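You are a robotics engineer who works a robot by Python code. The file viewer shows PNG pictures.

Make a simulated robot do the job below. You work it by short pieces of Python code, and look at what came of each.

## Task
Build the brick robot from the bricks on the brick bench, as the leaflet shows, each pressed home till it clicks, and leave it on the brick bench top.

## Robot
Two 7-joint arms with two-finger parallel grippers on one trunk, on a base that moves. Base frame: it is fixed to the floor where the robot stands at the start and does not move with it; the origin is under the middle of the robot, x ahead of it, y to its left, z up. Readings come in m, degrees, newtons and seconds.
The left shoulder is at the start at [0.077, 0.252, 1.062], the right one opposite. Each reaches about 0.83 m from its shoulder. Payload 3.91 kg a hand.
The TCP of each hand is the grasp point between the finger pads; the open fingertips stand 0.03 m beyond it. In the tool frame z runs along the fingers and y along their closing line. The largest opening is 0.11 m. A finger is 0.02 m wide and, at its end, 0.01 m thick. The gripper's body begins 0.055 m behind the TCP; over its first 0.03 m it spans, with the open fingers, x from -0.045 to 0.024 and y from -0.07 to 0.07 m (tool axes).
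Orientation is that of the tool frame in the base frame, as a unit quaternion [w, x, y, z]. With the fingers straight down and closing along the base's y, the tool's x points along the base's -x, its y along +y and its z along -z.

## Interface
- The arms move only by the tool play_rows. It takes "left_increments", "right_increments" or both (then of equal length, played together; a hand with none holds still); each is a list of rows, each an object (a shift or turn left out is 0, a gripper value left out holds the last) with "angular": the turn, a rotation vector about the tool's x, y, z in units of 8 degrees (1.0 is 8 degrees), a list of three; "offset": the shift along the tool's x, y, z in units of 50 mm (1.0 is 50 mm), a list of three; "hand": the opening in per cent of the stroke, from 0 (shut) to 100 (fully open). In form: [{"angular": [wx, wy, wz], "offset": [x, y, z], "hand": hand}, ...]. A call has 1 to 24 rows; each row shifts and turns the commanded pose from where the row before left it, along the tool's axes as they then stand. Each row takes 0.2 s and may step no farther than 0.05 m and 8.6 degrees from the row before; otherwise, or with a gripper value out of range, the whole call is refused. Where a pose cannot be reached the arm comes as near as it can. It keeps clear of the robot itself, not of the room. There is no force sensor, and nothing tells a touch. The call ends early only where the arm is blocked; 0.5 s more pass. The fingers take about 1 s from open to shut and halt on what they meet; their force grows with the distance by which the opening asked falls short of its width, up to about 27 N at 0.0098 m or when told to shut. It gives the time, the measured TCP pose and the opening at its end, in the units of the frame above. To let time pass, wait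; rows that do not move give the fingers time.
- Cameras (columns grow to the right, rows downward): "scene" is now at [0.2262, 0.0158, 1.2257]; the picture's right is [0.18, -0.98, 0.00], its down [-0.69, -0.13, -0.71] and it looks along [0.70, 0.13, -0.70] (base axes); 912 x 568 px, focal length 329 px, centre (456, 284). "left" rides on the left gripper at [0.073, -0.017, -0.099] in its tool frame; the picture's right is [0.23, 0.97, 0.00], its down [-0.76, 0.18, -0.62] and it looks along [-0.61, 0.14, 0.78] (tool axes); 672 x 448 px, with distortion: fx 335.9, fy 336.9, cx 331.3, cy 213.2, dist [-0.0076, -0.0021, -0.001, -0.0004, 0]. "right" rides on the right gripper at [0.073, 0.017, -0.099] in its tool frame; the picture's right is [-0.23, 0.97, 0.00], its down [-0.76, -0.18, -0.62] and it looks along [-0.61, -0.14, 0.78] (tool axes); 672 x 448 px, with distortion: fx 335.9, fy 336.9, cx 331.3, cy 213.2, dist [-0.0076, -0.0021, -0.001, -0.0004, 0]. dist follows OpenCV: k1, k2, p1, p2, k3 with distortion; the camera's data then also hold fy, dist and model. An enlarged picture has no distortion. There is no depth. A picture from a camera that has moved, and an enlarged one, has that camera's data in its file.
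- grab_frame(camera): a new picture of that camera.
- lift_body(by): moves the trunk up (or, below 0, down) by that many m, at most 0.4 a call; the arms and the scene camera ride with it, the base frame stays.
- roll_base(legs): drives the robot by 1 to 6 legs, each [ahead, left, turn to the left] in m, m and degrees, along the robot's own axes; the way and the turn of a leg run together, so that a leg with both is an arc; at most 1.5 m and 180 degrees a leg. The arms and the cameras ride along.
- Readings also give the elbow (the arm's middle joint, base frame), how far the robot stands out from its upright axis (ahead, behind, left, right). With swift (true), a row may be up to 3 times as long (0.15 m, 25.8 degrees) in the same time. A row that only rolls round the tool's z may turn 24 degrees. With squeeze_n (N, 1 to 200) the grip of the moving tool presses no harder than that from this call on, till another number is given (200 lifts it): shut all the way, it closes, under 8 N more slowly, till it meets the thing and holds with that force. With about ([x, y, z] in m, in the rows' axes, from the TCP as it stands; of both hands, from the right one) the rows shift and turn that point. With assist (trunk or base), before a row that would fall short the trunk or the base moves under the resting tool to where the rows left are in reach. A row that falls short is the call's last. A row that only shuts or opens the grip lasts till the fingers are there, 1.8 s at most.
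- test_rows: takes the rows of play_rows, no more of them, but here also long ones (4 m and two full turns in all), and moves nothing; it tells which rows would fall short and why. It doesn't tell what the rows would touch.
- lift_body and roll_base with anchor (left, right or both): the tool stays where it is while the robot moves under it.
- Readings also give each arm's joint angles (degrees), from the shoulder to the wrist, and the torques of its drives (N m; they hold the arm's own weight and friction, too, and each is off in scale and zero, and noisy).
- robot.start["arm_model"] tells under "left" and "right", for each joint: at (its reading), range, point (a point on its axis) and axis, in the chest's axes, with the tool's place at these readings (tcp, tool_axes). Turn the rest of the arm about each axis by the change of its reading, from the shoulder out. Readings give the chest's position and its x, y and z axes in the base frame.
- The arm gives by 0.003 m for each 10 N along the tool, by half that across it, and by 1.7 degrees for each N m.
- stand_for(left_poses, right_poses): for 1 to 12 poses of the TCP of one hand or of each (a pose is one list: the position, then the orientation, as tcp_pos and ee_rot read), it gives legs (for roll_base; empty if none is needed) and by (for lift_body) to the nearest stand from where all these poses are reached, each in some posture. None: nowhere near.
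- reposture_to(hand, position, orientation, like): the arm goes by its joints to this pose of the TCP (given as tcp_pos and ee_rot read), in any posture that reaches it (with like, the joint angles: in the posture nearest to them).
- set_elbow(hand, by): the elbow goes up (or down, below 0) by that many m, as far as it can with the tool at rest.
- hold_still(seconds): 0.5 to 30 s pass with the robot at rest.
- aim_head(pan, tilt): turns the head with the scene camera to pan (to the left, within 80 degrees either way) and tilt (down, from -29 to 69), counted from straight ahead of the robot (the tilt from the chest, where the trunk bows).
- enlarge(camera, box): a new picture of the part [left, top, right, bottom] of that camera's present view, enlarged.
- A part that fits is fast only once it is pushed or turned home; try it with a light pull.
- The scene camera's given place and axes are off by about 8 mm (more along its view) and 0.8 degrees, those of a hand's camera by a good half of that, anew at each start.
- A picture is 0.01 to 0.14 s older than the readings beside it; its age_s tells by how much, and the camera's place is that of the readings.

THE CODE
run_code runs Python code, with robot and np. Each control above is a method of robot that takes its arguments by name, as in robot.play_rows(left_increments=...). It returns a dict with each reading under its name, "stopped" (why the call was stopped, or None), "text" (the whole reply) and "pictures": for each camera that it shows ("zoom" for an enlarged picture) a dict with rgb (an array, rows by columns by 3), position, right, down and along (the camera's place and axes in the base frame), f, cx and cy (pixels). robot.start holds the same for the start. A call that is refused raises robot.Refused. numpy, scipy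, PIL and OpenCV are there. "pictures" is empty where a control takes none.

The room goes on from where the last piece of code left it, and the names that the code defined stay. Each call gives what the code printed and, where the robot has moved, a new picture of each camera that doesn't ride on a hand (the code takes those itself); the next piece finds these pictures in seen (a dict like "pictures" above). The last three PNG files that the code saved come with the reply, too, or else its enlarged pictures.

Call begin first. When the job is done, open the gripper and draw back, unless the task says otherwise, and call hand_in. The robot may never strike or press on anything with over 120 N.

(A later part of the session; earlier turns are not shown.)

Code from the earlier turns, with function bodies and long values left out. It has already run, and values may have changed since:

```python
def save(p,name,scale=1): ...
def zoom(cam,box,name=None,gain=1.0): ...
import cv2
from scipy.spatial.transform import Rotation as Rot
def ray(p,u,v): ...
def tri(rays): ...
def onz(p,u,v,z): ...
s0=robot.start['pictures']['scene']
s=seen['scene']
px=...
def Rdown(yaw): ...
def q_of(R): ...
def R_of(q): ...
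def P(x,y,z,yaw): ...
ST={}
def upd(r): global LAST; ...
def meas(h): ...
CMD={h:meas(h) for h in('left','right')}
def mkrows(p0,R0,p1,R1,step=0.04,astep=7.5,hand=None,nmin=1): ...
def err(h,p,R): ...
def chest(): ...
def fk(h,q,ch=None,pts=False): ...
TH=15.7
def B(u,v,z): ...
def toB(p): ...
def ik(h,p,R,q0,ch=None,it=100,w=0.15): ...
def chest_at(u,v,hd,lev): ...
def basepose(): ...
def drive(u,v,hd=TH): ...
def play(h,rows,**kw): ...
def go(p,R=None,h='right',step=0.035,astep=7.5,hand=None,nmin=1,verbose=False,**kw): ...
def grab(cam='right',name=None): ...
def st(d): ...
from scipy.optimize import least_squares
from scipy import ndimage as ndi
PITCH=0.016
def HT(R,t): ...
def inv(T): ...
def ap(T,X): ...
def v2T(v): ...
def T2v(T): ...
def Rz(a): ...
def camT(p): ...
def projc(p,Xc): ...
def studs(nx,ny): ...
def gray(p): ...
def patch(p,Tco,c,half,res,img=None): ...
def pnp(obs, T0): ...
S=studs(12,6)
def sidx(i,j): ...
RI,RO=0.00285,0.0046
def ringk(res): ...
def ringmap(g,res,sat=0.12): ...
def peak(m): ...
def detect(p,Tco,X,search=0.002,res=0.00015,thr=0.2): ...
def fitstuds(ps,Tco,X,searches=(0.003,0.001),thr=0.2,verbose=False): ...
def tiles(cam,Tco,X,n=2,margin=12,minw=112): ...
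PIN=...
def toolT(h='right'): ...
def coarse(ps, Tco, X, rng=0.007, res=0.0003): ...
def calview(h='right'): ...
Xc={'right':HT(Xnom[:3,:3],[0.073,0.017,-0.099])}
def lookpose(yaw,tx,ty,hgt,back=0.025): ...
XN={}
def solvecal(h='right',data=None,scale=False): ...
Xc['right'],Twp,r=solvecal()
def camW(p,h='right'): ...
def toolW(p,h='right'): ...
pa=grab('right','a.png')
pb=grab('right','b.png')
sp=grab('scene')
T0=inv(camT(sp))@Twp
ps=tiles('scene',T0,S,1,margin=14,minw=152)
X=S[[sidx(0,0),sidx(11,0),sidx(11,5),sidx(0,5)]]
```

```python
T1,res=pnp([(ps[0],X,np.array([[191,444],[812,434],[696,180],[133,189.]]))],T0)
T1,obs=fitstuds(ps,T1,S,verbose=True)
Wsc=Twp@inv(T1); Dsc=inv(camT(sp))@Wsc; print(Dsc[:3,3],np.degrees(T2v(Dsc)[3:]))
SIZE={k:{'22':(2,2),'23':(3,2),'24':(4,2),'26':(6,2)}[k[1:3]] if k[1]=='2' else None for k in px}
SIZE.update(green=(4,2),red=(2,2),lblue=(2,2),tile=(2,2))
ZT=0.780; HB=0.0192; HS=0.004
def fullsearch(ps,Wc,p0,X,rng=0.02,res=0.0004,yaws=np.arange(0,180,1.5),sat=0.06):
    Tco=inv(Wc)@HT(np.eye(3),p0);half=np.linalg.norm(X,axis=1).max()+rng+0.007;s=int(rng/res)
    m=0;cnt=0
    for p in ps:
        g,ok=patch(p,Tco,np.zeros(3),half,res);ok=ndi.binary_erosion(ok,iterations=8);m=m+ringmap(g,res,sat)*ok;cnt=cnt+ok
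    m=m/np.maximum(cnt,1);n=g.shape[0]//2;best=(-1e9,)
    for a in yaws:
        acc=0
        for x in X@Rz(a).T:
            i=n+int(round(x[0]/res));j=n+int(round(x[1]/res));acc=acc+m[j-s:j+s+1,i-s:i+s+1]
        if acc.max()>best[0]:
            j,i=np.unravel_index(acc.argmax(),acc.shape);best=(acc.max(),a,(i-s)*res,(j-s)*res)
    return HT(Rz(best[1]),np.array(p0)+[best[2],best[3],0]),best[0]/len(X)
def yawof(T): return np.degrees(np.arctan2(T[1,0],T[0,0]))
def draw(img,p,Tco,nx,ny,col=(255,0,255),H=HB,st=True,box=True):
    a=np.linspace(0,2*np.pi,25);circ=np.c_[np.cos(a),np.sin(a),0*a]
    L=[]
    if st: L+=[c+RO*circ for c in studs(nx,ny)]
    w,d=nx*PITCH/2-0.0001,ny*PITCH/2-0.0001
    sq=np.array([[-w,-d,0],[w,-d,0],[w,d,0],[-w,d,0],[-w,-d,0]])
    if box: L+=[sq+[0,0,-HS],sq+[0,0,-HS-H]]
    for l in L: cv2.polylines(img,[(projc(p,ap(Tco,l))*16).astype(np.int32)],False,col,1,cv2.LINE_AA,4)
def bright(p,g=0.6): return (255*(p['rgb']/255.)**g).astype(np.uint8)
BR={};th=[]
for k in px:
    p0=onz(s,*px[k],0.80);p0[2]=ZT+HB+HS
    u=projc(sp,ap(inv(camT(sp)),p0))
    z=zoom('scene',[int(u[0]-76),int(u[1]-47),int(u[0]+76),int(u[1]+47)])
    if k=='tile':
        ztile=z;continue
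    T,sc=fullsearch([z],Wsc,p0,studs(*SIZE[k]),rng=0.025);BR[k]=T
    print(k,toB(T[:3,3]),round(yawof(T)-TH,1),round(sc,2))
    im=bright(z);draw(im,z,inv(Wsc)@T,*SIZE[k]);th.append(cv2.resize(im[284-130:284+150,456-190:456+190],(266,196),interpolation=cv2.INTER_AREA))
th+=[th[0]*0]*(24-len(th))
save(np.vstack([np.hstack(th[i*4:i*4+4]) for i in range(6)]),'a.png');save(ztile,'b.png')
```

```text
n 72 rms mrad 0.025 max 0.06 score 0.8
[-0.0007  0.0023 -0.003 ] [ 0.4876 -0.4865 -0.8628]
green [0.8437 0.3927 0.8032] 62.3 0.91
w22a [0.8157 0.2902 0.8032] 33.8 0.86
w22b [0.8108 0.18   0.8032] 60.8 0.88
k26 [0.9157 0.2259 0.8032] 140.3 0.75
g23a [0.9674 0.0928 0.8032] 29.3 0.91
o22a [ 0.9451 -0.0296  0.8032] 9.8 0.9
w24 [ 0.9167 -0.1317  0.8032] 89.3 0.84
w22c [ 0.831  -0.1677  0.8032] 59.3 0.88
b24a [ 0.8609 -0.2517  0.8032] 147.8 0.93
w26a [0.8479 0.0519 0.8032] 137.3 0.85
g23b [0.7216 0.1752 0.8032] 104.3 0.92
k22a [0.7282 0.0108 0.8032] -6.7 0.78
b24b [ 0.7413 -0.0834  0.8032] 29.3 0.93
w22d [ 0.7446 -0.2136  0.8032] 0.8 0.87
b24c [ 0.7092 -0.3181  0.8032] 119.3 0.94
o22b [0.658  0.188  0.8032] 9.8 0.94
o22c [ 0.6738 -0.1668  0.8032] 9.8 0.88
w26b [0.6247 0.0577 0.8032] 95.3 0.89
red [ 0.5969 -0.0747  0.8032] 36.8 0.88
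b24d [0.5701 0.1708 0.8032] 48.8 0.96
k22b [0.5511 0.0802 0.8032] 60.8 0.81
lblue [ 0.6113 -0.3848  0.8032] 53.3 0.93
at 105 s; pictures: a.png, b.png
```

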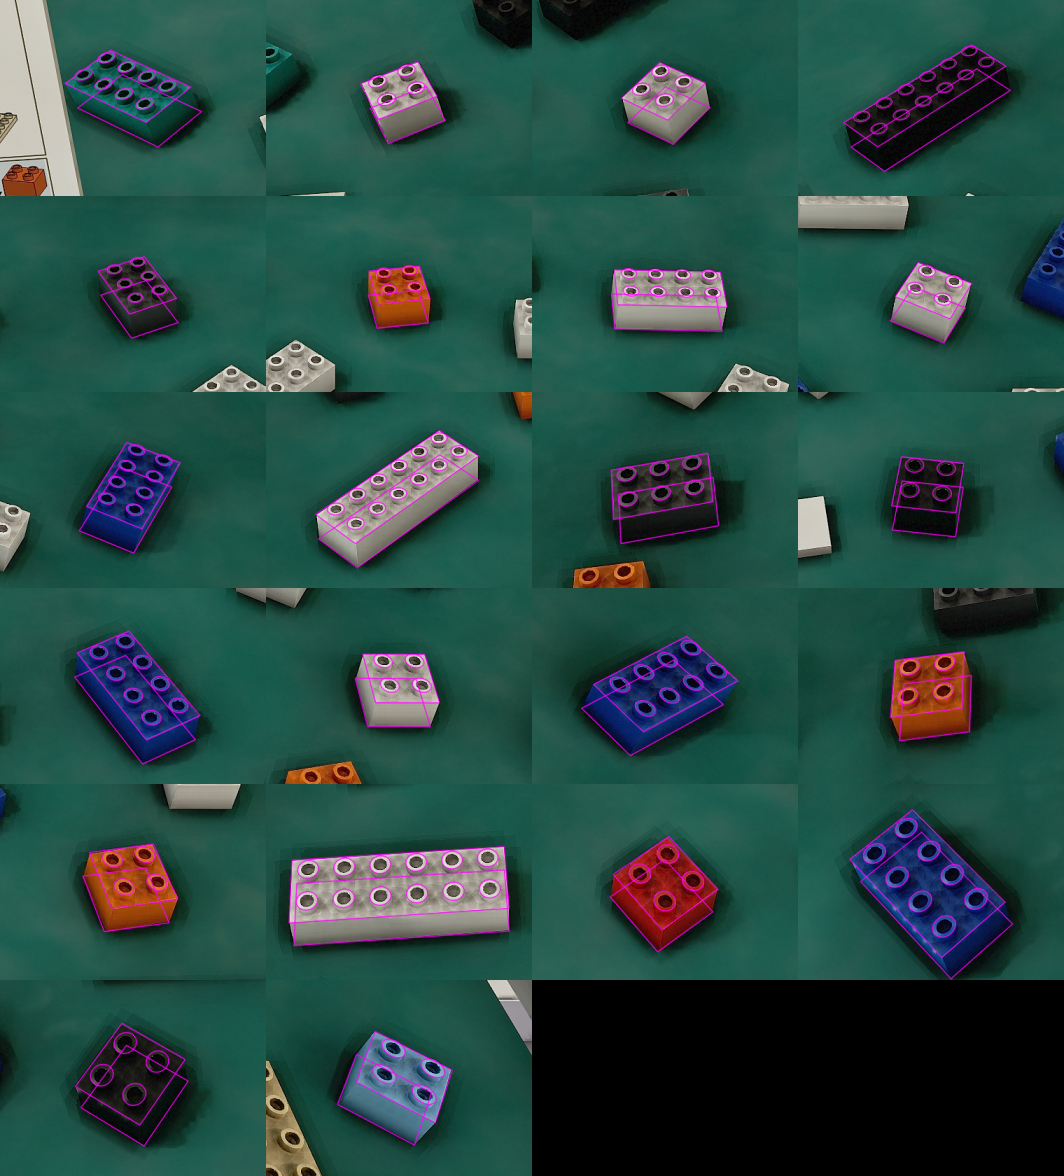

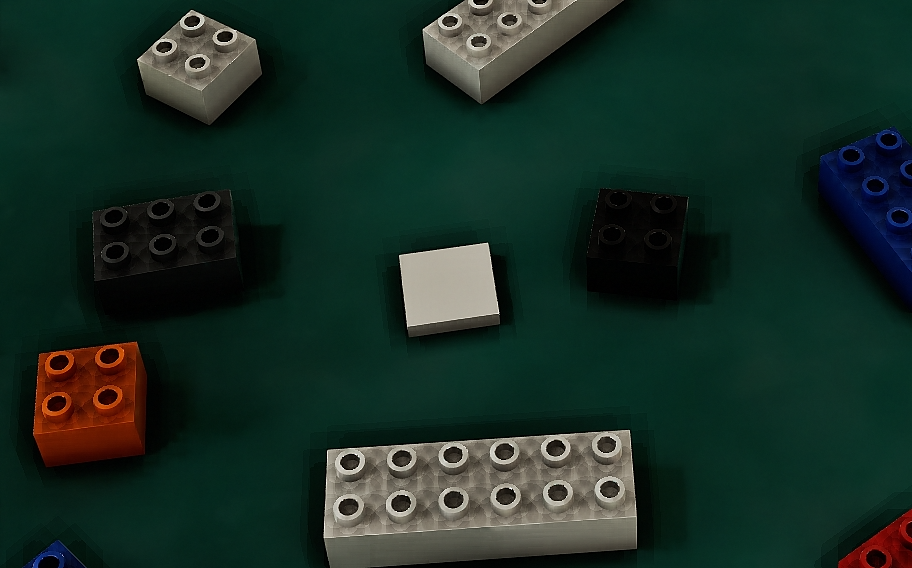

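```python
def withT(p,W):
    q=dict(p);q.update(position=W[:3,3],right=W[:3,0],down=W[:3,1],along=W[:3,2]);return q
spc=withT(sp,Wsc)
for k,v in {'FR':(297,392),'BR':(319,312),'FL':(40,416),'back':(400,226),'back2':(600,226),'front':(400,451),'rightedge':(740,450),'rightback':(615,226)}.items(): print(k,toB(onz(spc,*v,ZT)))
print('topR',toB(tri([ray(spc,264,222),ray(s,262,101),ray(s0,182,142)])))
zt=withT(ztile,Wsc)
c=np.array([onz(zt,*v,ZT+0.0064) for v in[(399,254),(488,242),(499,313),(407,325)]]);print([toB(x) for x in c])
BR['tile']=HT(Rz(np.degrees(np.arctan2(*(c[0]-c[3]+c[1]-c[2])[[1,0]]))),c.mean(0)+[0,0,HS]);print(toB(BR['tile'][:3,3]),yawof(BR['tile'])-TH)
zoom('scene',[60,245,212,340],'a.png',1.3);zoom('scene',[130,240,282,335],'b.png',1.3);zoom('scene',[25,335,235,420],'c.png',1.3)
```

```text
FR [0.5712 0.2865 0.78  ]
BR [0.7592 0.3054 0.78  ]
FL [0.5206 0.7056 0.78  ]
back [1.0905 0.1717 0.78  ]
back2 [ 1.1031 -0.4138  0.78  ]
front [0.4747 0.0882 0.78  ]
rightedge [ 0.4848 -0.4532  0.78  ]
rightback [ 1.104  -0.4579  0.78  ]
topR [0.7249 0.2986 1.0397]
[array([0.7244, 0.0949, 0.7864]), array([0.7304, 0.064 , 0.7864]), array([0.6995, 0.0579, 0.7864]), array([0.6939, 0.0888, 0.7864])]
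[0.712  0.0764 0.7904] 11.205941088634294
at 105 s; pictures: a.png, b.png, c.png
```

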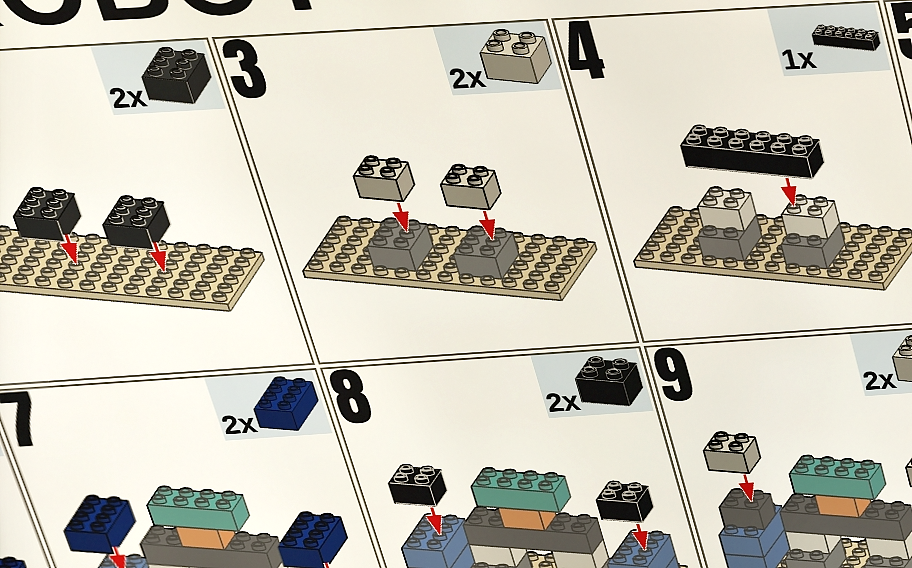

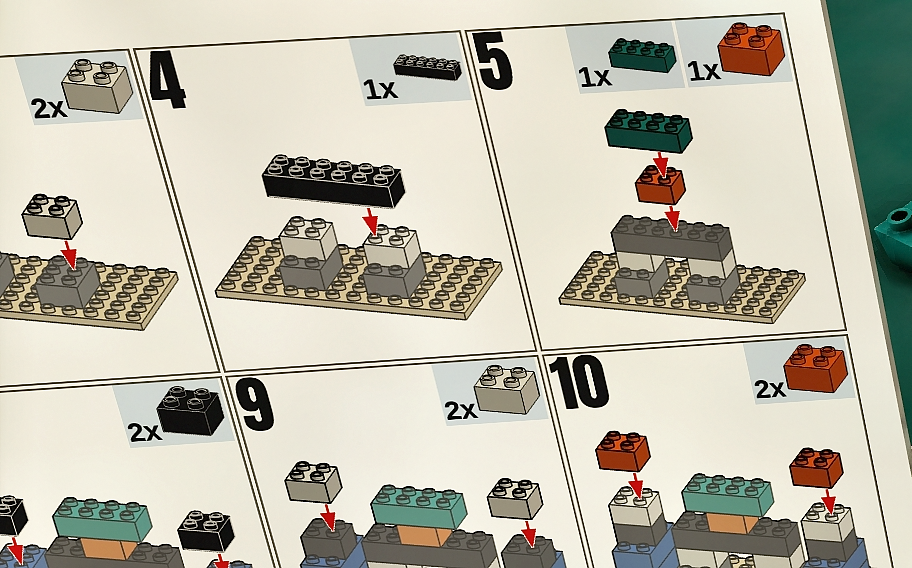

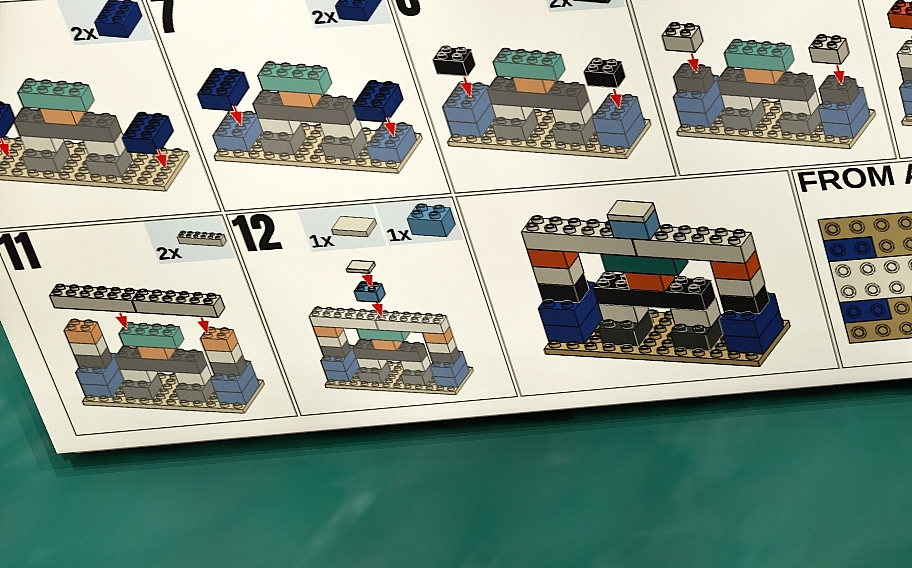

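```python
def pnp4(obs,T0,mask=(1,1,1,0,0,1)):
    idx=np.flatnonzero(mask)
    def full(x): v=np.zeros(6);v[idx]=x;return v
    def f(x): return np.concatenate([((projc(p,ap(T0@v2T(full(x)),X))-uv)/p['f']*1000).ravel() for p,X,uv in obs])
    s=least_squares(f,np.zeros(len(idx)),loss='soft_l1',f_scale=0.5,x_scale=np.array([1e-3]*3+[1e-2]*3)[idx])
    return T0@v2T(full(s.x)),f(s.x)
def zoomon(Tco,X,h='right',margin=0.012):
    p=PIN[h];P_=np.vstack([X+[dx,dy,0] for dx in(-margin,margin) for dy in(-margin,margin)])
    uv=projc(p,ap(Tco,P_));lo,hi=uv.min(0),uv.max(0);c=(lo+hi)/2
    w=max(hi[0]-lo[0],(hi[1]-lo[1])*p['W']/p['H'],p['W']/6);w=min(w,p['W']);hh=w*p['H']/p['W']
    c=np.clip(c,[w/2,hh/2],[p['W']-w/2,p['H']-hh/2])
    return zoom(h,[int(c[0]-w/2),int(c[1]-hh/2),int(c[0]+w/2),int(c[1]+hh/2)])
def fitb(z,Tco,X,mask=(1,1,1,0,0,1),searches=(0.002,0.001),thr=0.15):
    for s_ in searches:
        k,uv,sc=detect(z,Tco,X,s_,thr=thr)
        if len(k)<3: raise RuntimeError('only %d studs'%len(k))
        Tco,res=pnp4([(z,X[k],uv)],Tco,mask)
    return Tco,len(k),res.std()
def locate(name,rng=0.012,h='right',show=None):
    X=studs(*SIZE[name]);T=BR[name]
    z=zoomon(inv(toolT(h)@Xc[h])@T,X,h,0.008+rng);Wc=camW(z,h)
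    T1,sc=fullsearch([z],Wc,T[:3,3],X,rng=rng,yaws=yawof(T)+np.arange(-6,6.1,1))
    Tco,n,rms=fitb(z,inv(Wc)@T1,X)
    W=Wc@Tco
    print('loc',name,'d',((W[:3,3]-T[:3,3])*1000).round(1),'z %.4f yaw %.2f n %d rms %.2f sc %.2f'%(W[2,3],yawof(W)-TH,n,rms,sc))
    BR[name]=HT(Rz(yawof(W)),W[:3,3])
    if show: im=bright(z);draw(im,z,Tco,*SIZE[name]);save(im,show)
    return Xc[h]@Tco,toolW(z,h)
def settle(t=0.5): upd(robot.hold_still(seconds=t))
def grip(w,h='right',n=1,**kw):
    play(h,[{'hand':float(np.clip(w/0.11*100,0,100))}]*n,**kw); return ST[h+'_opening']
def rel(dp,dR=None,h='right',**kw):
    p,R=CMD[h]; go(p+np.array(dp),R if dR is None else dR@R,h,**kw)
def servo_to(Tnow,Tgoal,h='right',**kw):
    rel(Tgoal[:3,3]-Tnow[:3,3],Tgoal[:3,:3]@Tnow[:3,:3].T,h,**kw)
TIP=0.03
def grasp_pose(name,yaw,up=0.0065,dx=0.):
    T=BR[name];by=yawof(T);yaw=by+90*round((yaw-by)/90)
    R=Rdown(yaw);zb=T[2,3]-HS-(0.0064 if name=='tile' else HB)
    return HT(R,np.r_[T[:2,3],zb+up+TIP]+R[:,0]*dx)
def above(T,dz,back=0.): return HT(T[:3,:3],T[:3,3]+[0,0,dz]+T[:3,0]*back)
def goT(T,**kw): go(T[:3,3],T[:3,:3],**kw)
go(B(.55,-.18,1.0),Rdown(TH+14))
drive(0.2,0.25)
G=grasp_pose('g23b',TH+14)
goT(above(G,0.16),hand=62);goT(above(G,0.06),verbose=True);settle()
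Tb,Tt=locate('g23b',show='a.png');grab('right','b.png');print(ST['right_opening'])
```

```text
base [0.1987 0.2437] 15.9
err [ 0.05  0.85 -1.1 ] [-0.08 -0.14  0.13] q [100.9, 19.7, -87.5, 85.7, -102.6, 87.1, -128.4]
loc g23b d [ 0.3 -0.3  0.4] z 0.8036 yaw 103.61 n 6 rms 0.06 sc 0.95
0.0683
at 113 s; pictures: scene, a.png, b.png
```

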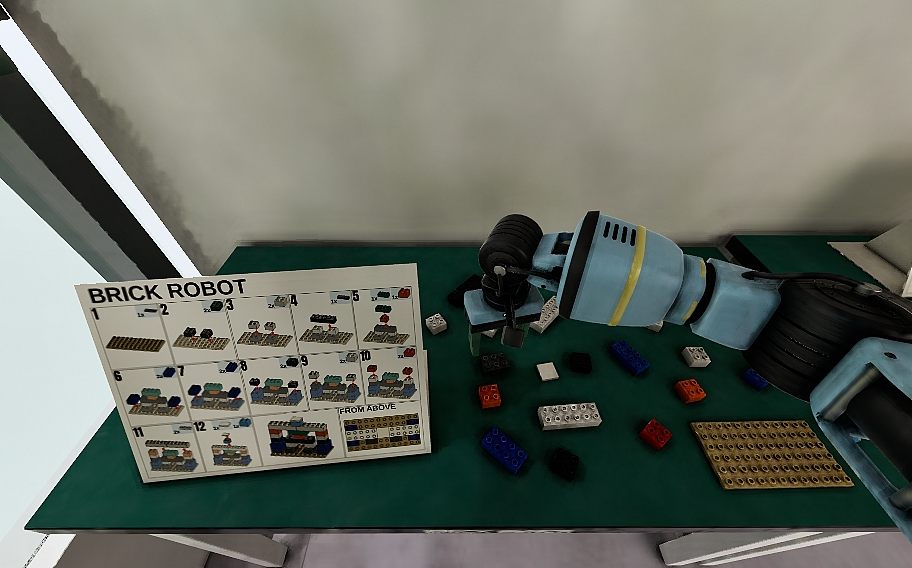

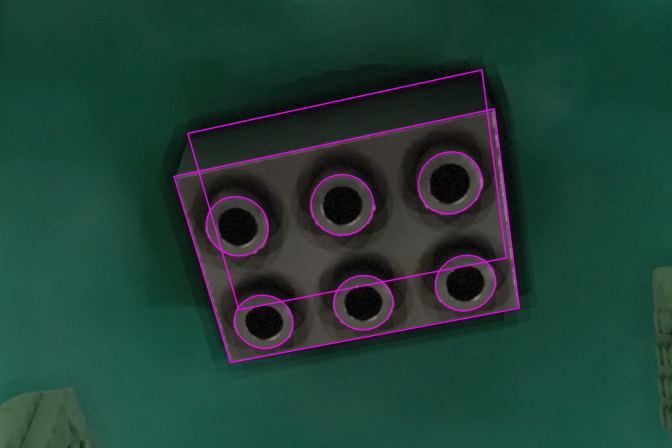

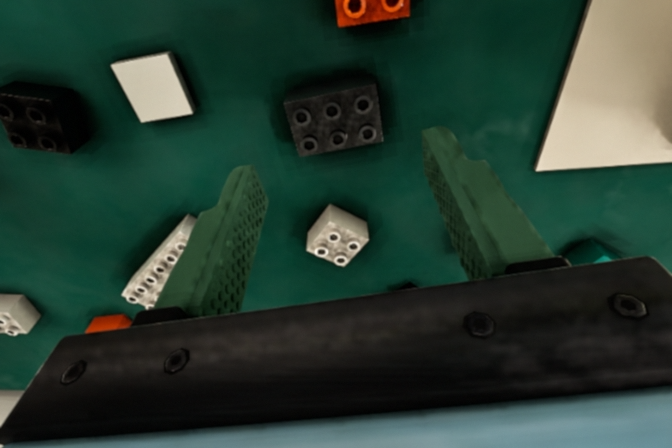

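```python
G=grasp_pose('g23b',TH+14);servo_to(Tt,above(G,0.02),step=0.02);settle()
Tb,Tt=locate('g23b',rng=0.004)
G=grasp_pose('g23b',TH+14);servo_to(Tt,G,step=0.01);settle()
Tb,Tt=locate('g23b',rng=0.004,show='a.png')
print(Tb[:3,3]*1000,np.degrees(Rot.from_matrix(Tb[:3,:3]).as_euler('xyz')))
grab('right','b.png')
def szoom(P_,name,w=152,gain=1.5):
    sp=grab('scene');u=projc(sp,ap(inv(camT(sp)@Dsc),np.array(P_)));hh=w*568/912
    c=np.clip(u,[w/2,hh/2],[912-w/2,568-hh/2])
    z=zoom('scene',[int(c[0]-w/2),int(c[1]-hh/2),int(c[0]+w/2),int(c[1]+hh/2)]);save(bright(z,0.65),name);return z
szoom(G[:3,3],'c.png');
```

```text
loc g23b d [ 0.2  0.1 -0.4] z 0.8032 yaw 103.81 n 6 rms 0.20 sc 0.94
loc g23b d [-0.1 -0.2  0.5] z 0.8037 yaw 103.76 n 6 rms 0.26 sc 0.91
[-0.133   0.7945 15.1299] [179.9508   0.0686  89.9884]
at 116 s; pictures: scene, a.png, b.png, c.png
```

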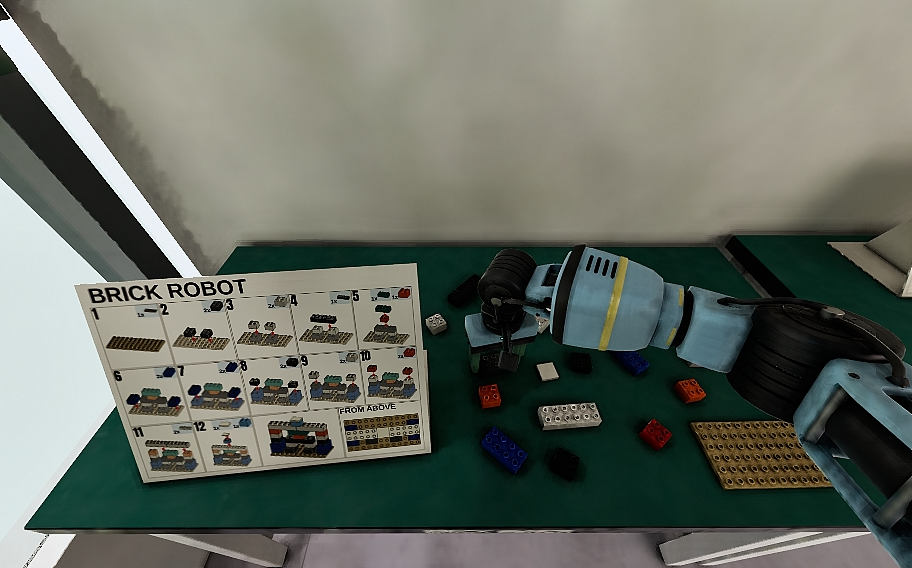

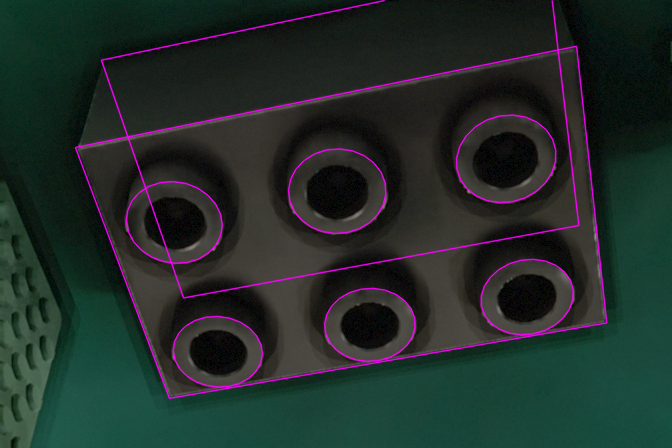

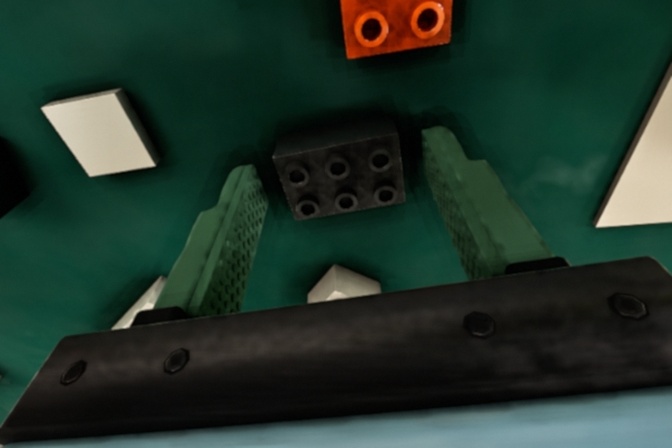

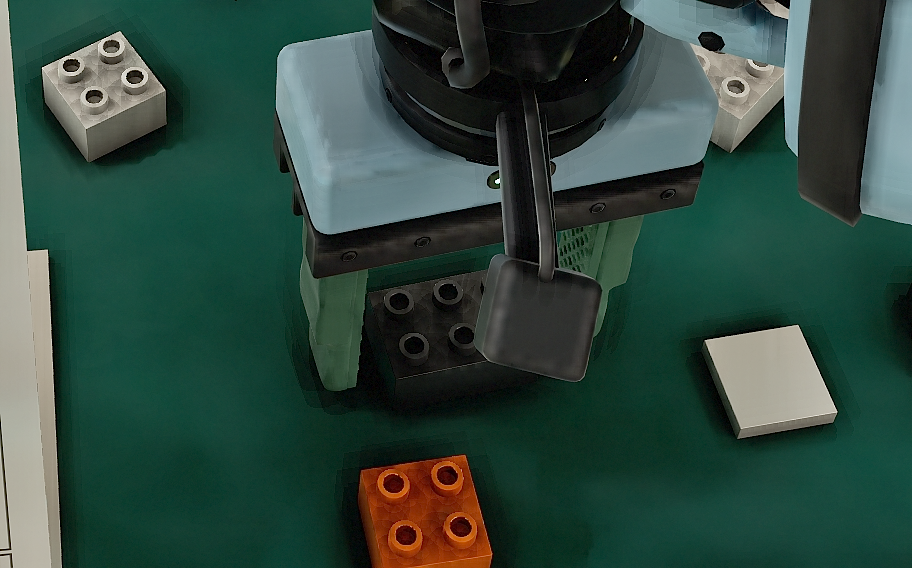

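```python
def eul(T): return np.degrees(Rot.from_matrix(T[:3,:3]).as_euler('xyz'))
HELD={}
def inhand(name,Tb,h='right',show=None,mask=(1,)*6,rng=0.004):
    X=studs(*SIZE[name]);Tco=inv(Xc[h])@Tb
    z=zoomon(Tco,X,h,0.009)
    if rng: Tco,sc=coarse([z],Tco,X,rng=rng,res=0.0002)
    Tco,n,rms=fitb(z,Tco,X,mask)
    Tb=Xc[h]@Tco;e=eul(HT(np.diag([1,-1,-1.]),[0,0,0])@Tb)
    print('inhand',(Tb[:3,3]*1000).round(2),e.round(2),'n',n,'rms %.2f'%rms)
    if show: im=bright(z);draw(im,z,Tco,*SIZE[name]);save(im,show)
    return Tb
G=grasp_pose('g23b',TH+14);servo_to(Tt,G);settle()
Tb,Tt=locate('g23b',rng=0.004);print(Tb[:3,3]*1000)
print(grip(0.052),grip(0.0));settle()
print(ST['right_opening'])
Tb=inhand('g23b',Tb)
rel([0,0,0.03],step=0.015);rel([0,0,0.1]);settle()
Tb=inhand('g23b',Tb,show='a.png');grab('right','b.png');print(ST['right_opening'])
```

```text
loc g23b d [0.5 0.6 0.1] z 0.8038 yaw 103.83 n 6 rms 0.29 sc 0.92
[ 0.1141 -0.2256 13.1809]
0.0524 0.0465
0.0465
inhand [-0.11 -0.15 13.41] [ -1.33  -0.56 -89.72] n 6 rms 0.14
inhand [-0.09 -0.08 13.42] [ -1.82  -0.2  -89.95] n 6 rms 0.20
0.0465
at 121 s; pictures: scene, a.png, b.png
```

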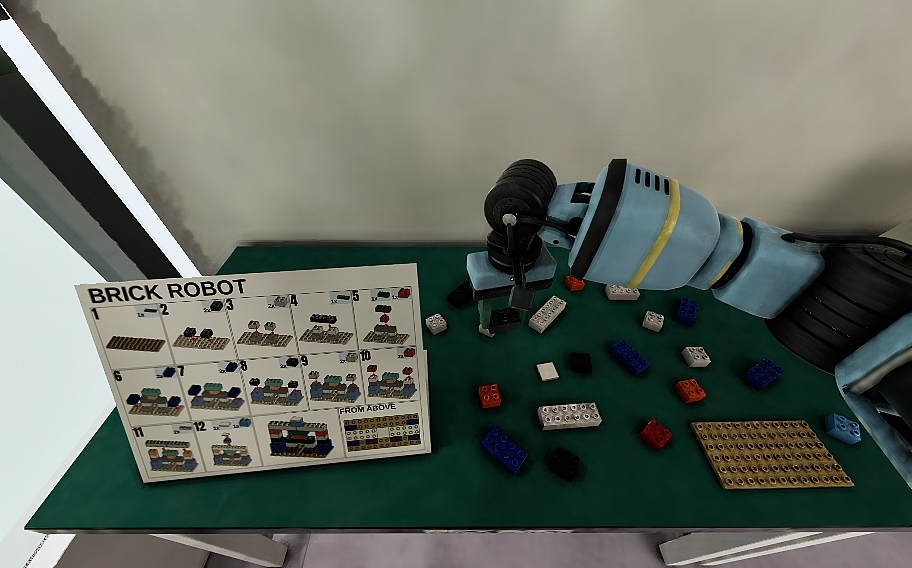

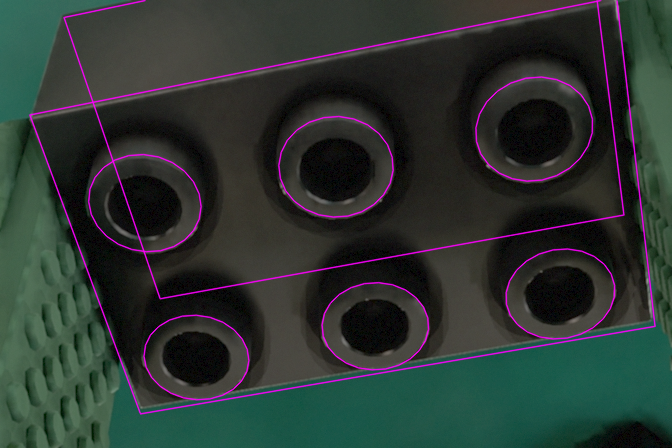

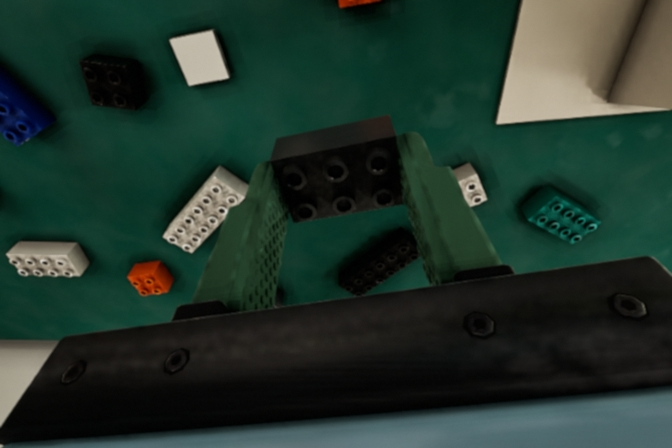

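```python
PLACED={}  # name -> (T in plate frame (stud-top centre), nx, ny, H)
def slot(c,r,L,rot=0,H=None): return HT(Rz(rot),[(c-5.5)*PITCH,(r-2.5)*PITCH,L*HB])
def box_of(T,nx,ny,H=HB,top=0.): return (inv(T),np.array([-nx*PITCH/2,-ny*PITCH/2,-HS-H]),np.array([nx*PITCH/2,ny*PITCH/2,top]))
def blocked(o,Pts,box):
    Ti,lo,hi=box;o=ap(Ti,o);Q=ap(Ti,Pts);d=Q-o;d[np.abs(d)<1e-9]=1e-9
    t1=(lo-o)/d;t2=(hi-o)/d;tn=np.minimum(t1,t2).max(1);tf=np.maximum(t1,t2).min(1)
    return (tn<tf)&(tn<0.998)&(tf>0)
def visible_studs(Tcp,h='right',held=None,only_plate=False):
    pts=[S];own=[np.full(len(S),-1)];boxes=[]
    for i,(k,(T,nx,ny,H)) in enumerate(PLACED.items()):
        boxes.append((i,box_of(T,nx,ny,H)))
        if k!='tile' and not only_plate: x=ap(T,studs(nx,ny));pts.append(x);own.append(np.full(len(x),i))
    pts=np.vstack(pts);own=np.concatenate(own);Tpc=inv(Tcp);o=Tpc[:3,3]
    if h in Xc:
        Tpt=Tpc@inv(Xc[h]);w=ST[h+'_opening']/2
        for lo,hi in [([-.011,w,-.06],[.011,w+.018,.031]),([-.011,-w-.018,-.06],[.011,-w,.031]),([-.046,-.08,-.12],[.026,.08,-.054])]:
            boxes.append((-5,(inv(Tpt),np.array(lo),np.array(hi))))
        if held is not None: boxes.append((-5,box_of(Tpt@held[0],*held[1])))
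    ok=np.ones(len(pts),bool)
    for i,b in boxes:
        for d in [(0,0),(.005,0),(-.005,0),(0,.005),(0,-.005)]:
            ok&=~(blocked(o,pts+[d[0],d[1],0],b)&(own!=i))
    uv=projc(PIN[h],ap(Tcp,pts));ok&=(uv[:,0]>8)&(uv[:,0]<PIN[h]['W']-8)&(uv[:,1]>8)&(uv[:,1]<PIN[h]['H']-8)&(ap(Tcp,pts)[:,2]>0.03)
    return pts[ok],own[ok]
def see_plate(h='right',held=None,show=None,first=False,only_plate=False,verbose=False):
    global Twp
    T0=inv(toolT(h)@Xc[h])@Twp
    X,own=visible_studs(T0,h,held,only_plate)
    p=PIN[h];uv=projc(p,ap(T0,X));lo=np.clip(uv.min(0)-20,0,None);hi=np.minimum(uv.max(0)+20,[672,448])
    ps=[zoom(h,[int(lo[0]),int(lo[1]),int(hi[0]),int(hi[1])])]
    T0=inv(camW(ps[0],h))@Twp
    if first: T0,sc=coarse(ps,T0,X[own==-1],rng=0.007)
    for s_ in(0.003,0.001):
        k,uv,sc=detect(ps[0],T0,X,s_,thr=0.45)
        T0,res=pnp([(ps[0],X[k],uv)],T0)
    W=camW(ps[0],h)@T0
    if verbose or res.std()>0.4 or len(k)<10: print('plate n',len(k),'/',len(X),'rms %.2f'%res.std(),'d',((W[:3,3]-Twp[:3,3])*1000).round(1),eul(W).round(2))
    Twp=HT(Rz(yawof(W)),[W[0,3],W[1,3],ZP]) if np.linalg.norm(W[:2,3]-Twp[:2,3])>0.0015 or abs(yawof(W)-yawof(Twp))>0.3 else Twp
    if show:
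        im=bright(ps[0],0.7)
        for u in uv: cv2.circle(im,(int(u[0]*16),int(u[1]*16)),32,(255,0,255),-1,cv2.LINE_AA,4)
        save(im,show)
    return Xc[h]@T0   # plate in tool frame
ZP=0.7904
def flat(Tb): # in-hand pose with zero tilt
    F=HT(np.diag([1,-1,-1.]),[0,0,0]);M=F@Tb;return F@HT(Rz(yawof(M)),M[:3,3])
def place_pose(Ts,Tb,yaw,n22=False):
    # choose the symmetric version of the slot nearest to the tool yaw
    best=None
    for a in ((0,90,180,270) if n22 else (0,180)):
        T=Ts@HT(Rz(a),[0,0,0]);G=Twp@T@inv(Tb);e=np.linalg.norm(Rot.from_matrix(G[:3,:3]@Rdown(yaw).T).as_rotvec())
        if best is None or e<best[0]: best=(e,T,G)
    return best[1],best[2]
Tb=inhand('g23b',flat(Tb),mask=(1,1,1,0,0,1))
go(B(.66,.02,1.0),Rdown(TH-20))
drive(0.1,0.0)
Ts,G=place_pose(slot(3.5,2,1,90),Tb,TH-90)
goT(above(G,0.12));goT(above(G,0.025),verbose=True);settle()
Tp=see_plate(held=(Tb,SIZE['g23b']),show='a.png',first=True,verbose=True)
Tb=inhand('g23b',Tb,mask=(1,1,1,0,0,1),show='b.png')
E=inv(Tp@Ts)@Tb;print(E[:3,3]*1000,eul(E))
upd(robot.aim_head(pan=-25,tilt=45));
```

```text
inhand [ 0.07 -0.04 13.17] [  0.     0.   -90.02] n 6 rms 0.67
base [ 0.0983 -0.0014] 15.9
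err [-0.77 -2.29  1.26] [0.13 0.18 0.22] q [92.9, 45.6, -84.5, 106.9, -106.9, 84.9, -30.8]
plate n 24 / 24 rms 0.18 d [-0.3 -0.1  0.2] [ -0.17  -0.   -72.24]
inhand [-0.03 -0.17 13.26] [  0.     0.   -90.15] n 6 rms 0.36
[-0.3461 -1.1909 25.9968] [ 0.1579 -0.0147  0.0386]
at 131 s; pictures: scene, a.png, b.png
```

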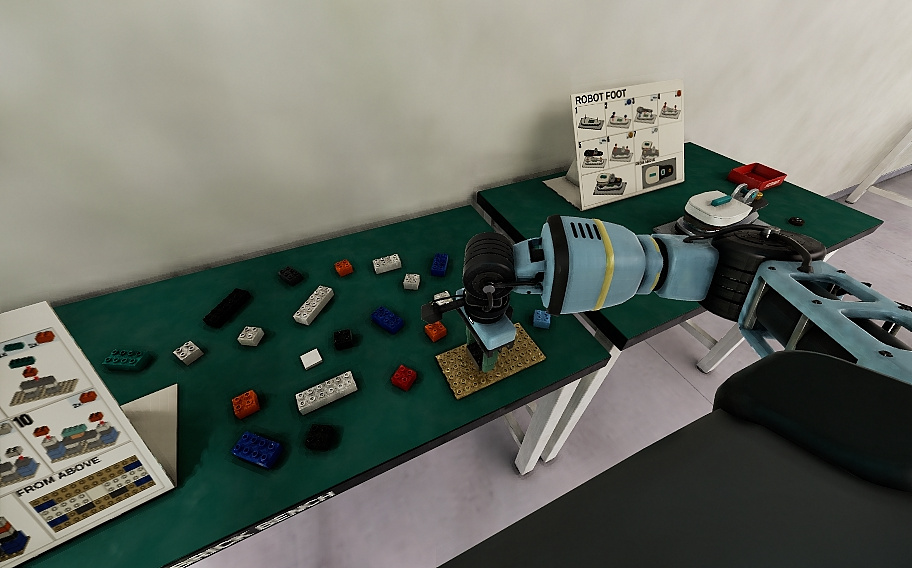

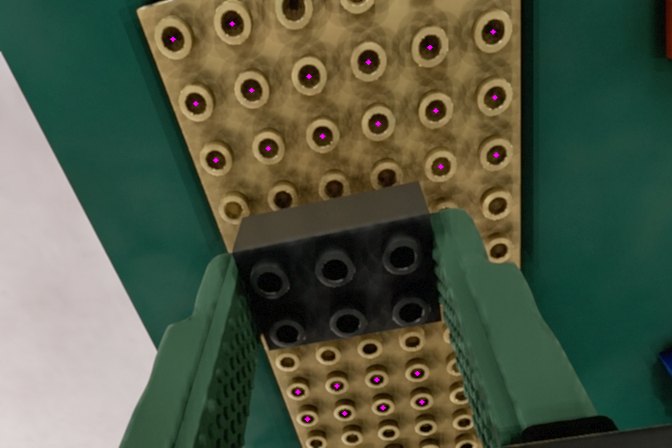

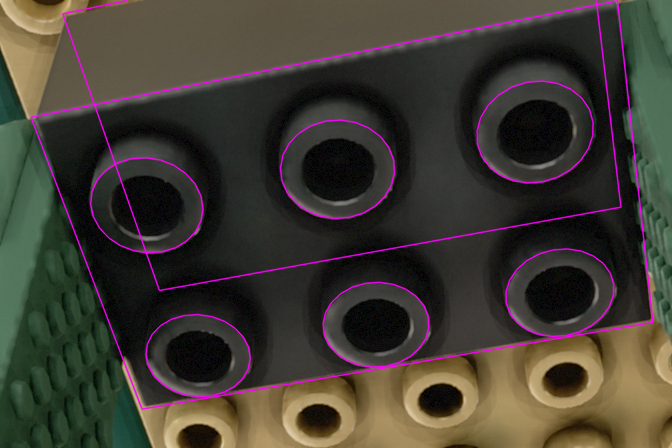

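```python
M4=(1,1,1,0,0,1)
J={}
def state(rehand=True,show=None,h='right',tag=''):
    name=J['name']
    Tp=see_plate(h,held=(J['Tb'],SIZE[name]),show=show)
    if rehand:
        import io,contextlib
        with contextlib.redirect_stdout(io.StringIO()): J['Tb']=inhand(name,J['Tb'],h,mask=M4,rng=0.003)
    Tb=J['Tb'];E=inv(J['Ts'])@inv(Tp)@Tb
    Tt=Twp@inv(Tp);J['Tt']=Tt;J['E']=E
    print(tag,'E',(E[:3,3]*1000).round(2),eul(E).round(2),'inhand',(Tb[:3,3]*1000).round(2),'tool-cmd',((Tt[:3,3]-CMD[h][0])*1000).round(1),'op',ST[h+'_opening'])
    return E
def align(gap,h='right',gain=1.0,rot=True,**kw):
    G=Twp@J['Ts']@HT(np.eye(3),[0,0,gap])@inv(J['Tb']);Tt=J['Tt']
    d=G[:3,3]-Tt[:3,3];d[:2]*=gain
    rel(d,G[:3,:3]@Tt[:3,:3].T if rot else None,h,**kw);settle()
J.update(name='g23b',Tb=Tb,Ts=Ts)
state(tag='0');align(0.010,step=0.01);state(tag='10');align(0.006);state(tag='6');align(0.0055);state(tag='5.5')
szoom(G[:3,3]-[0,0,0.03],'a.png');
```

```text
0 E [-0.31 -1.23 26.13] [ 0.16 -0.    0.02] inhand [-0.03 -0.17 13.25] tool-cmd [ 0.2 -1.2  1.2] op 0.0465
10 E [0.31 0.53 8.99] [0.16 0.03 0.02] inhand [-0.03 -0.17 13.24] tool-cmd [ 0.3 -0.6  0.2] op 0.0465
6 E [-0.36  0.73  6.38] [-0.25 -0.08 -0.08] inhand [-0.   -0.17 13.22] tool-cmd [-0.3  0.   0.6] op 0.0465
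5.5 E [0.49 0.26 5.28] [-0.24 -0.07 -0.06] inhand [-0.01 -0.17 13.23] tool-cmd [0.1 0.5 0.3] op 0.0465
at 134 s; pictures: scene, a.png
```

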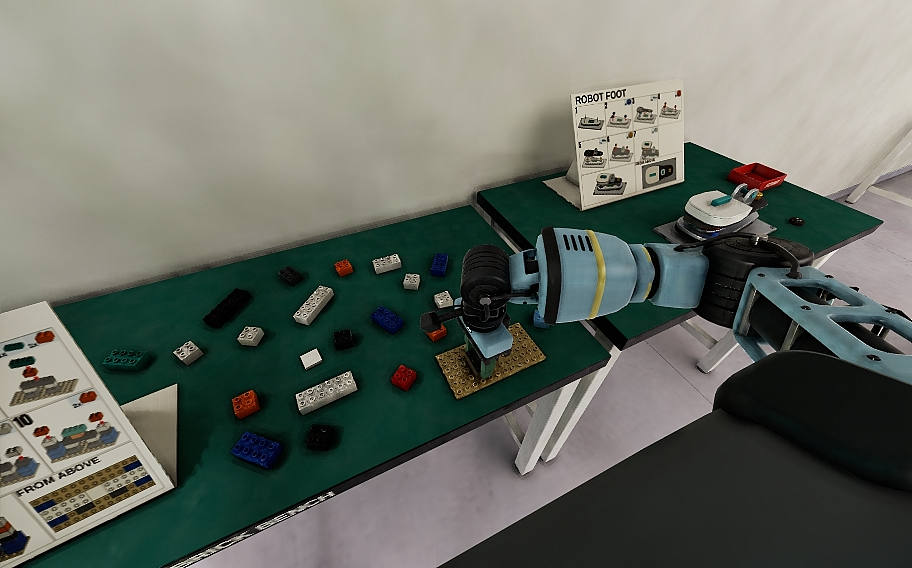

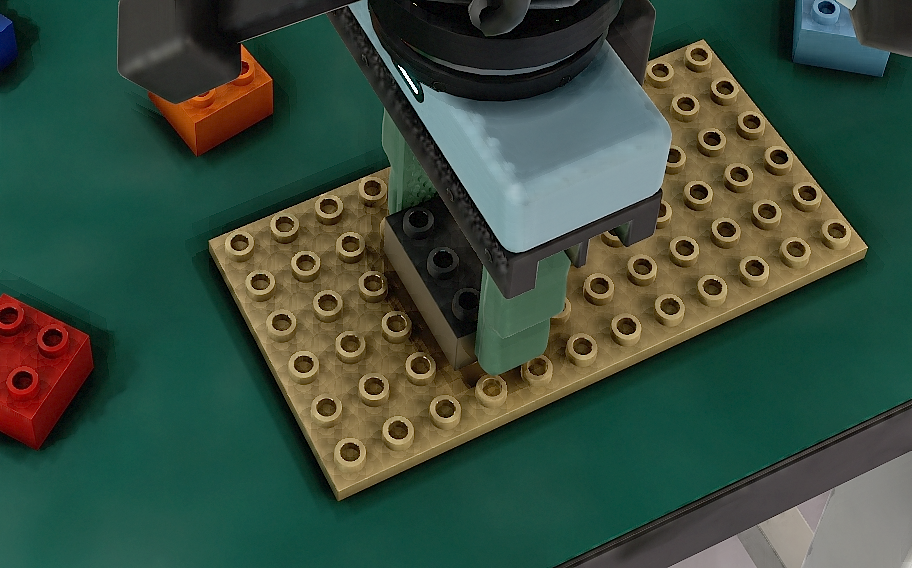

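```python
align(0.003,gain=0.5,rot=False);state(tag='3')
for i in range(4):
    rel([0,0,-0.0015]);settle();state(tag='d%d'%i);print(ST['right_joint torques'])
szoom(G[:3,3]-[0,0,0.03],'a.png');
```

```text
3 E [-0.07 -0.    3.62] [-0.21 -0.02 -0.19] inhand [ 0.05 -0.16 13.16] tool-cmd [-0.2  0.2  0.9] op 0.0465
d0 E [-0.03 -0.11  3.12] [-0.12  0.09 -0.15] inhand [ 0.01 -0.17 13.2 ] tool-cmd [-0.1  0.1  1.9] op 0.0465
[14.38, 2.51, 7.41, 0.6, -0.54, -0.17, -0.04]
d1 E [-0.03 -0.01  2.96] [-0.15  0.07 -0.17] inhand [ 0.04 -0.17 13.17] tool-cmd [-0.1  0.2  3.2] op 0.0465
[13.25, 2.47, 6.62, 0.18, -0.68, -0.45, -0.06]
d2 E [-0.1   0.03  2.76] [-0.25 -0.1  -0.15] inhand [ 0.07 -0.16 13.14] tool-cmd [-0.2  0.2  4.5] op 0.0465
[11.36, 1.47, 5.41, 0.35, -0.39, -0.65, -0.04]
d3 E [-0.11  0.01  2.63] [-0.26 -0.1  -0.18] inhand [ 0.05 -0.17 13.15] tool-cmd [-0.2  0.2  5.9] op 0.0465
[10.64, 1.4, 5.03, 0.0, -0.41, -0.74, -0.06]
at 139 s; pictures: scene, a.png
```

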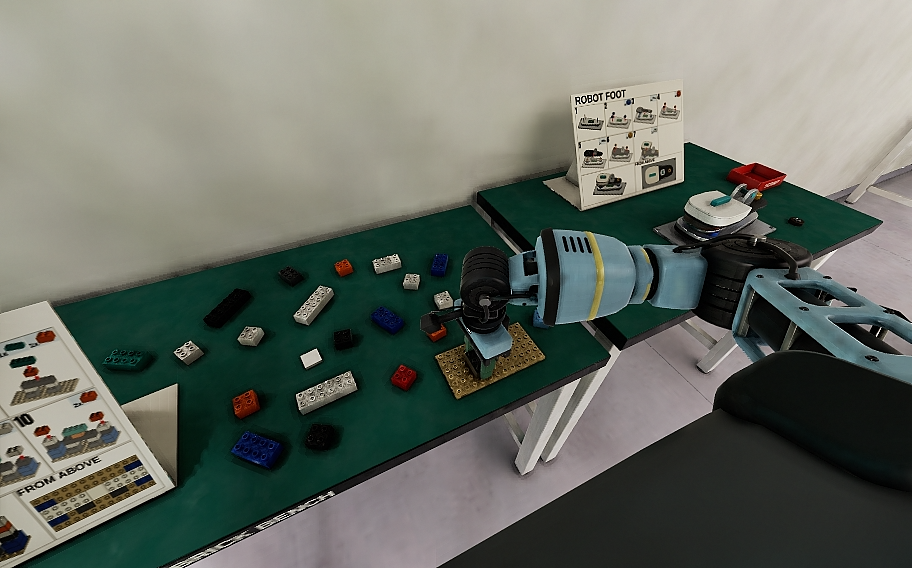

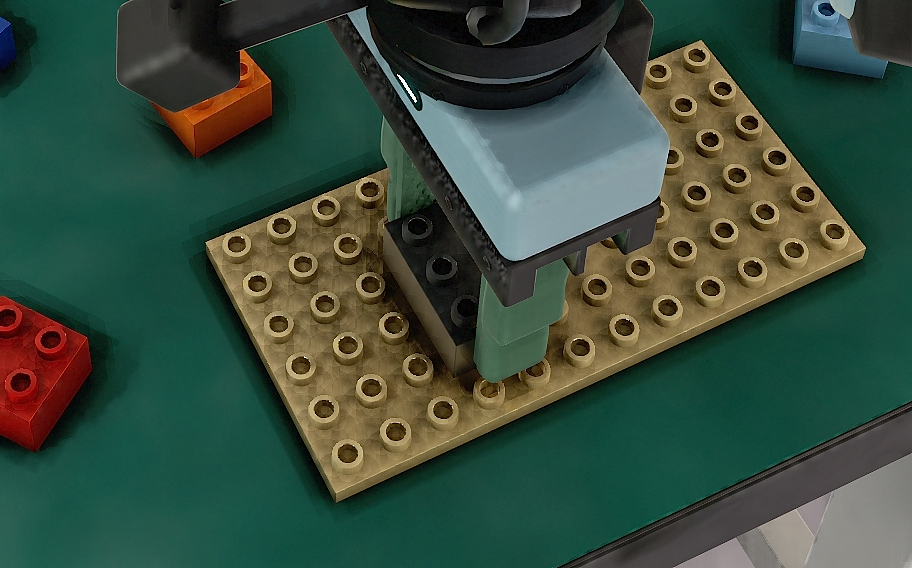

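```python
for i in range(7):
    rel([0,0,-0.002]);settle();E=state(tag='d%d'%i);print(ST['right_joint torques'])
    if E[2,3]<0.0004 or J['Tb'][2,3]<0.0115: break
szoom(G[:3,3]-[0,0,0.03],'a.png');
```

```text
d0 E [-0.08  0.03  0.51] [-0.28 -0.09 -0.17] inhand [ 0.07 -0.17 13.13] tool-cmd [-0.2  0.2  5.8] op 0.0465
[10.67, 1.04, 5.08, -0.14, -0.49, -0.8, -0.06]
d1 E [-0.07  0.02 -0.15] [-0.24 -0.09 -0.15] inhand [ 0.06 -0.17 13.12] tool-cmd [-0.2  0.2  7.1] op 0.0465
[9.79, 0.95, 4.54, -0.4, -0.58, -1.0, -0.06]
at 141 s; pictures: scene, a.png
```

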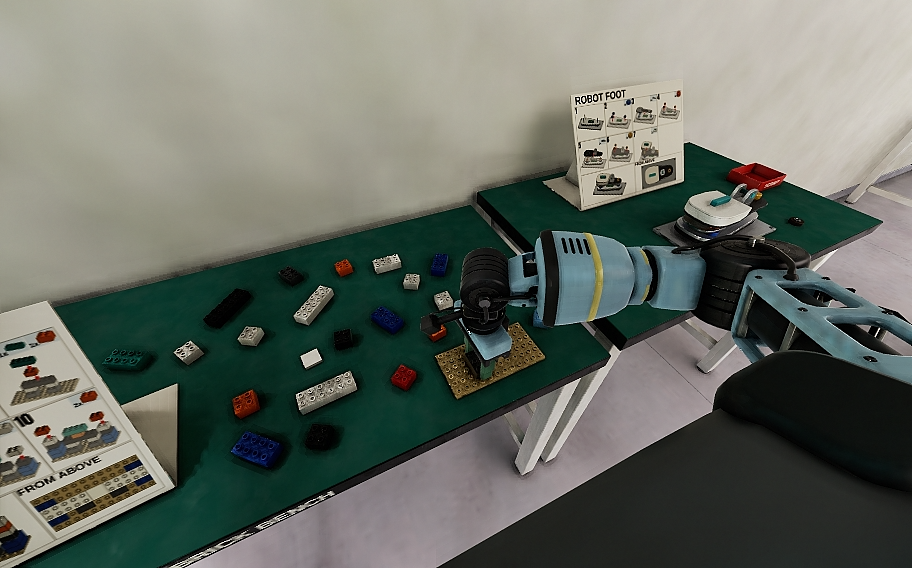

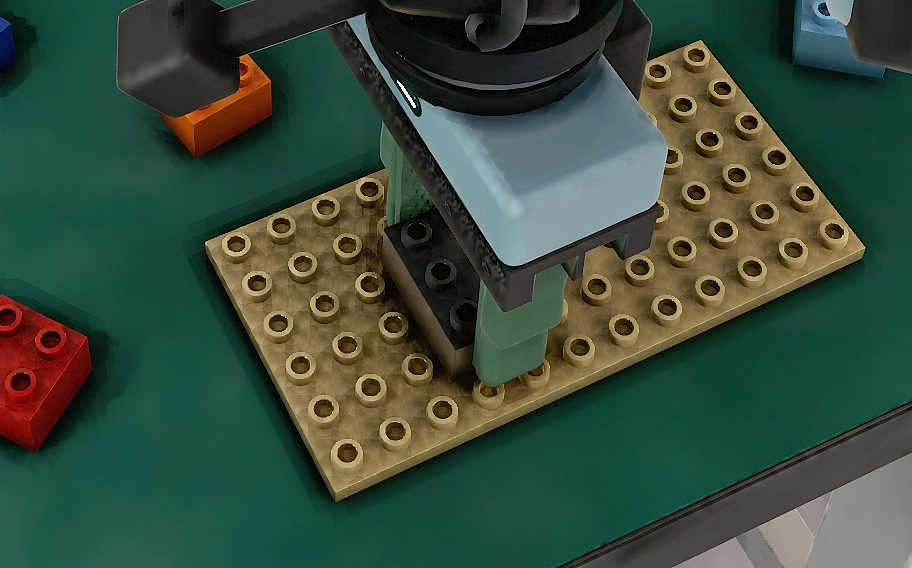

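```python
rel([0,0,-0.003]);settle();E=state(tag='more')
give=(J['Tt'][:3,3]-CMD['right'][0])[2]
rel([0,0,give-0.0005]);settle();E=state(tag='unload');print(ST['right_tcp_pos'])
szoom(G[:3,3]-[0,0,0.03],'a.png');
rel([0,0,0.003]);settle();E=state(tag='pull');print(ST['right_tcp_pos'],ST['right_joint torques'])
szoom(G[:3,3]-[0,0,0.03],'b.png');
rel([0,0,-0.003]);settle();E=state(tag='back');print(ST['right_tcp_pos'],ST['right_joint torques'])
```

```text
more E [-0.06 -0.01 -0.21] [-0.18 -0.07 -0.12] inhand [ 0.05 -0.17 13.13] tool-cmd [-0.1  0.2 10. ] op 0.0465
unload E [-0.05 -0.01 -0.19] [-0.17 -0.04 -0.17] inhand [ 0.05 -0.16 13.13] tool-cmd [-0.1  0.2  0.5] op 0.0465
[0.6018, -0.0492, 0.8238]
pull E [-0.06  0.01 -0.22] [-0.19 -0.09 -0.16] inhand [ 0.06 -0.16 13.13] tool-cmd [-0.2  0.2 -2.5] op 0.0465
[0.602, -0.0492, 0.8257] [15.08, 2.14, 7.76, 1.72, -0.05, -0.01, -0.07]
back E [-0.05  0.02 -0.15] [-0.16 -0.05 -0.16] inhand [ 0.09 -0.15 13.09] tool-cmd [0.7 1.4 0.5] op 0.0465
[0.6021, -0.0496, 0.8228] [14.26, 2.22, 7.29, 2.03, -0.13, 0.05, 0.01]
at 145 s; pictures: scene, a.png, b.png
```

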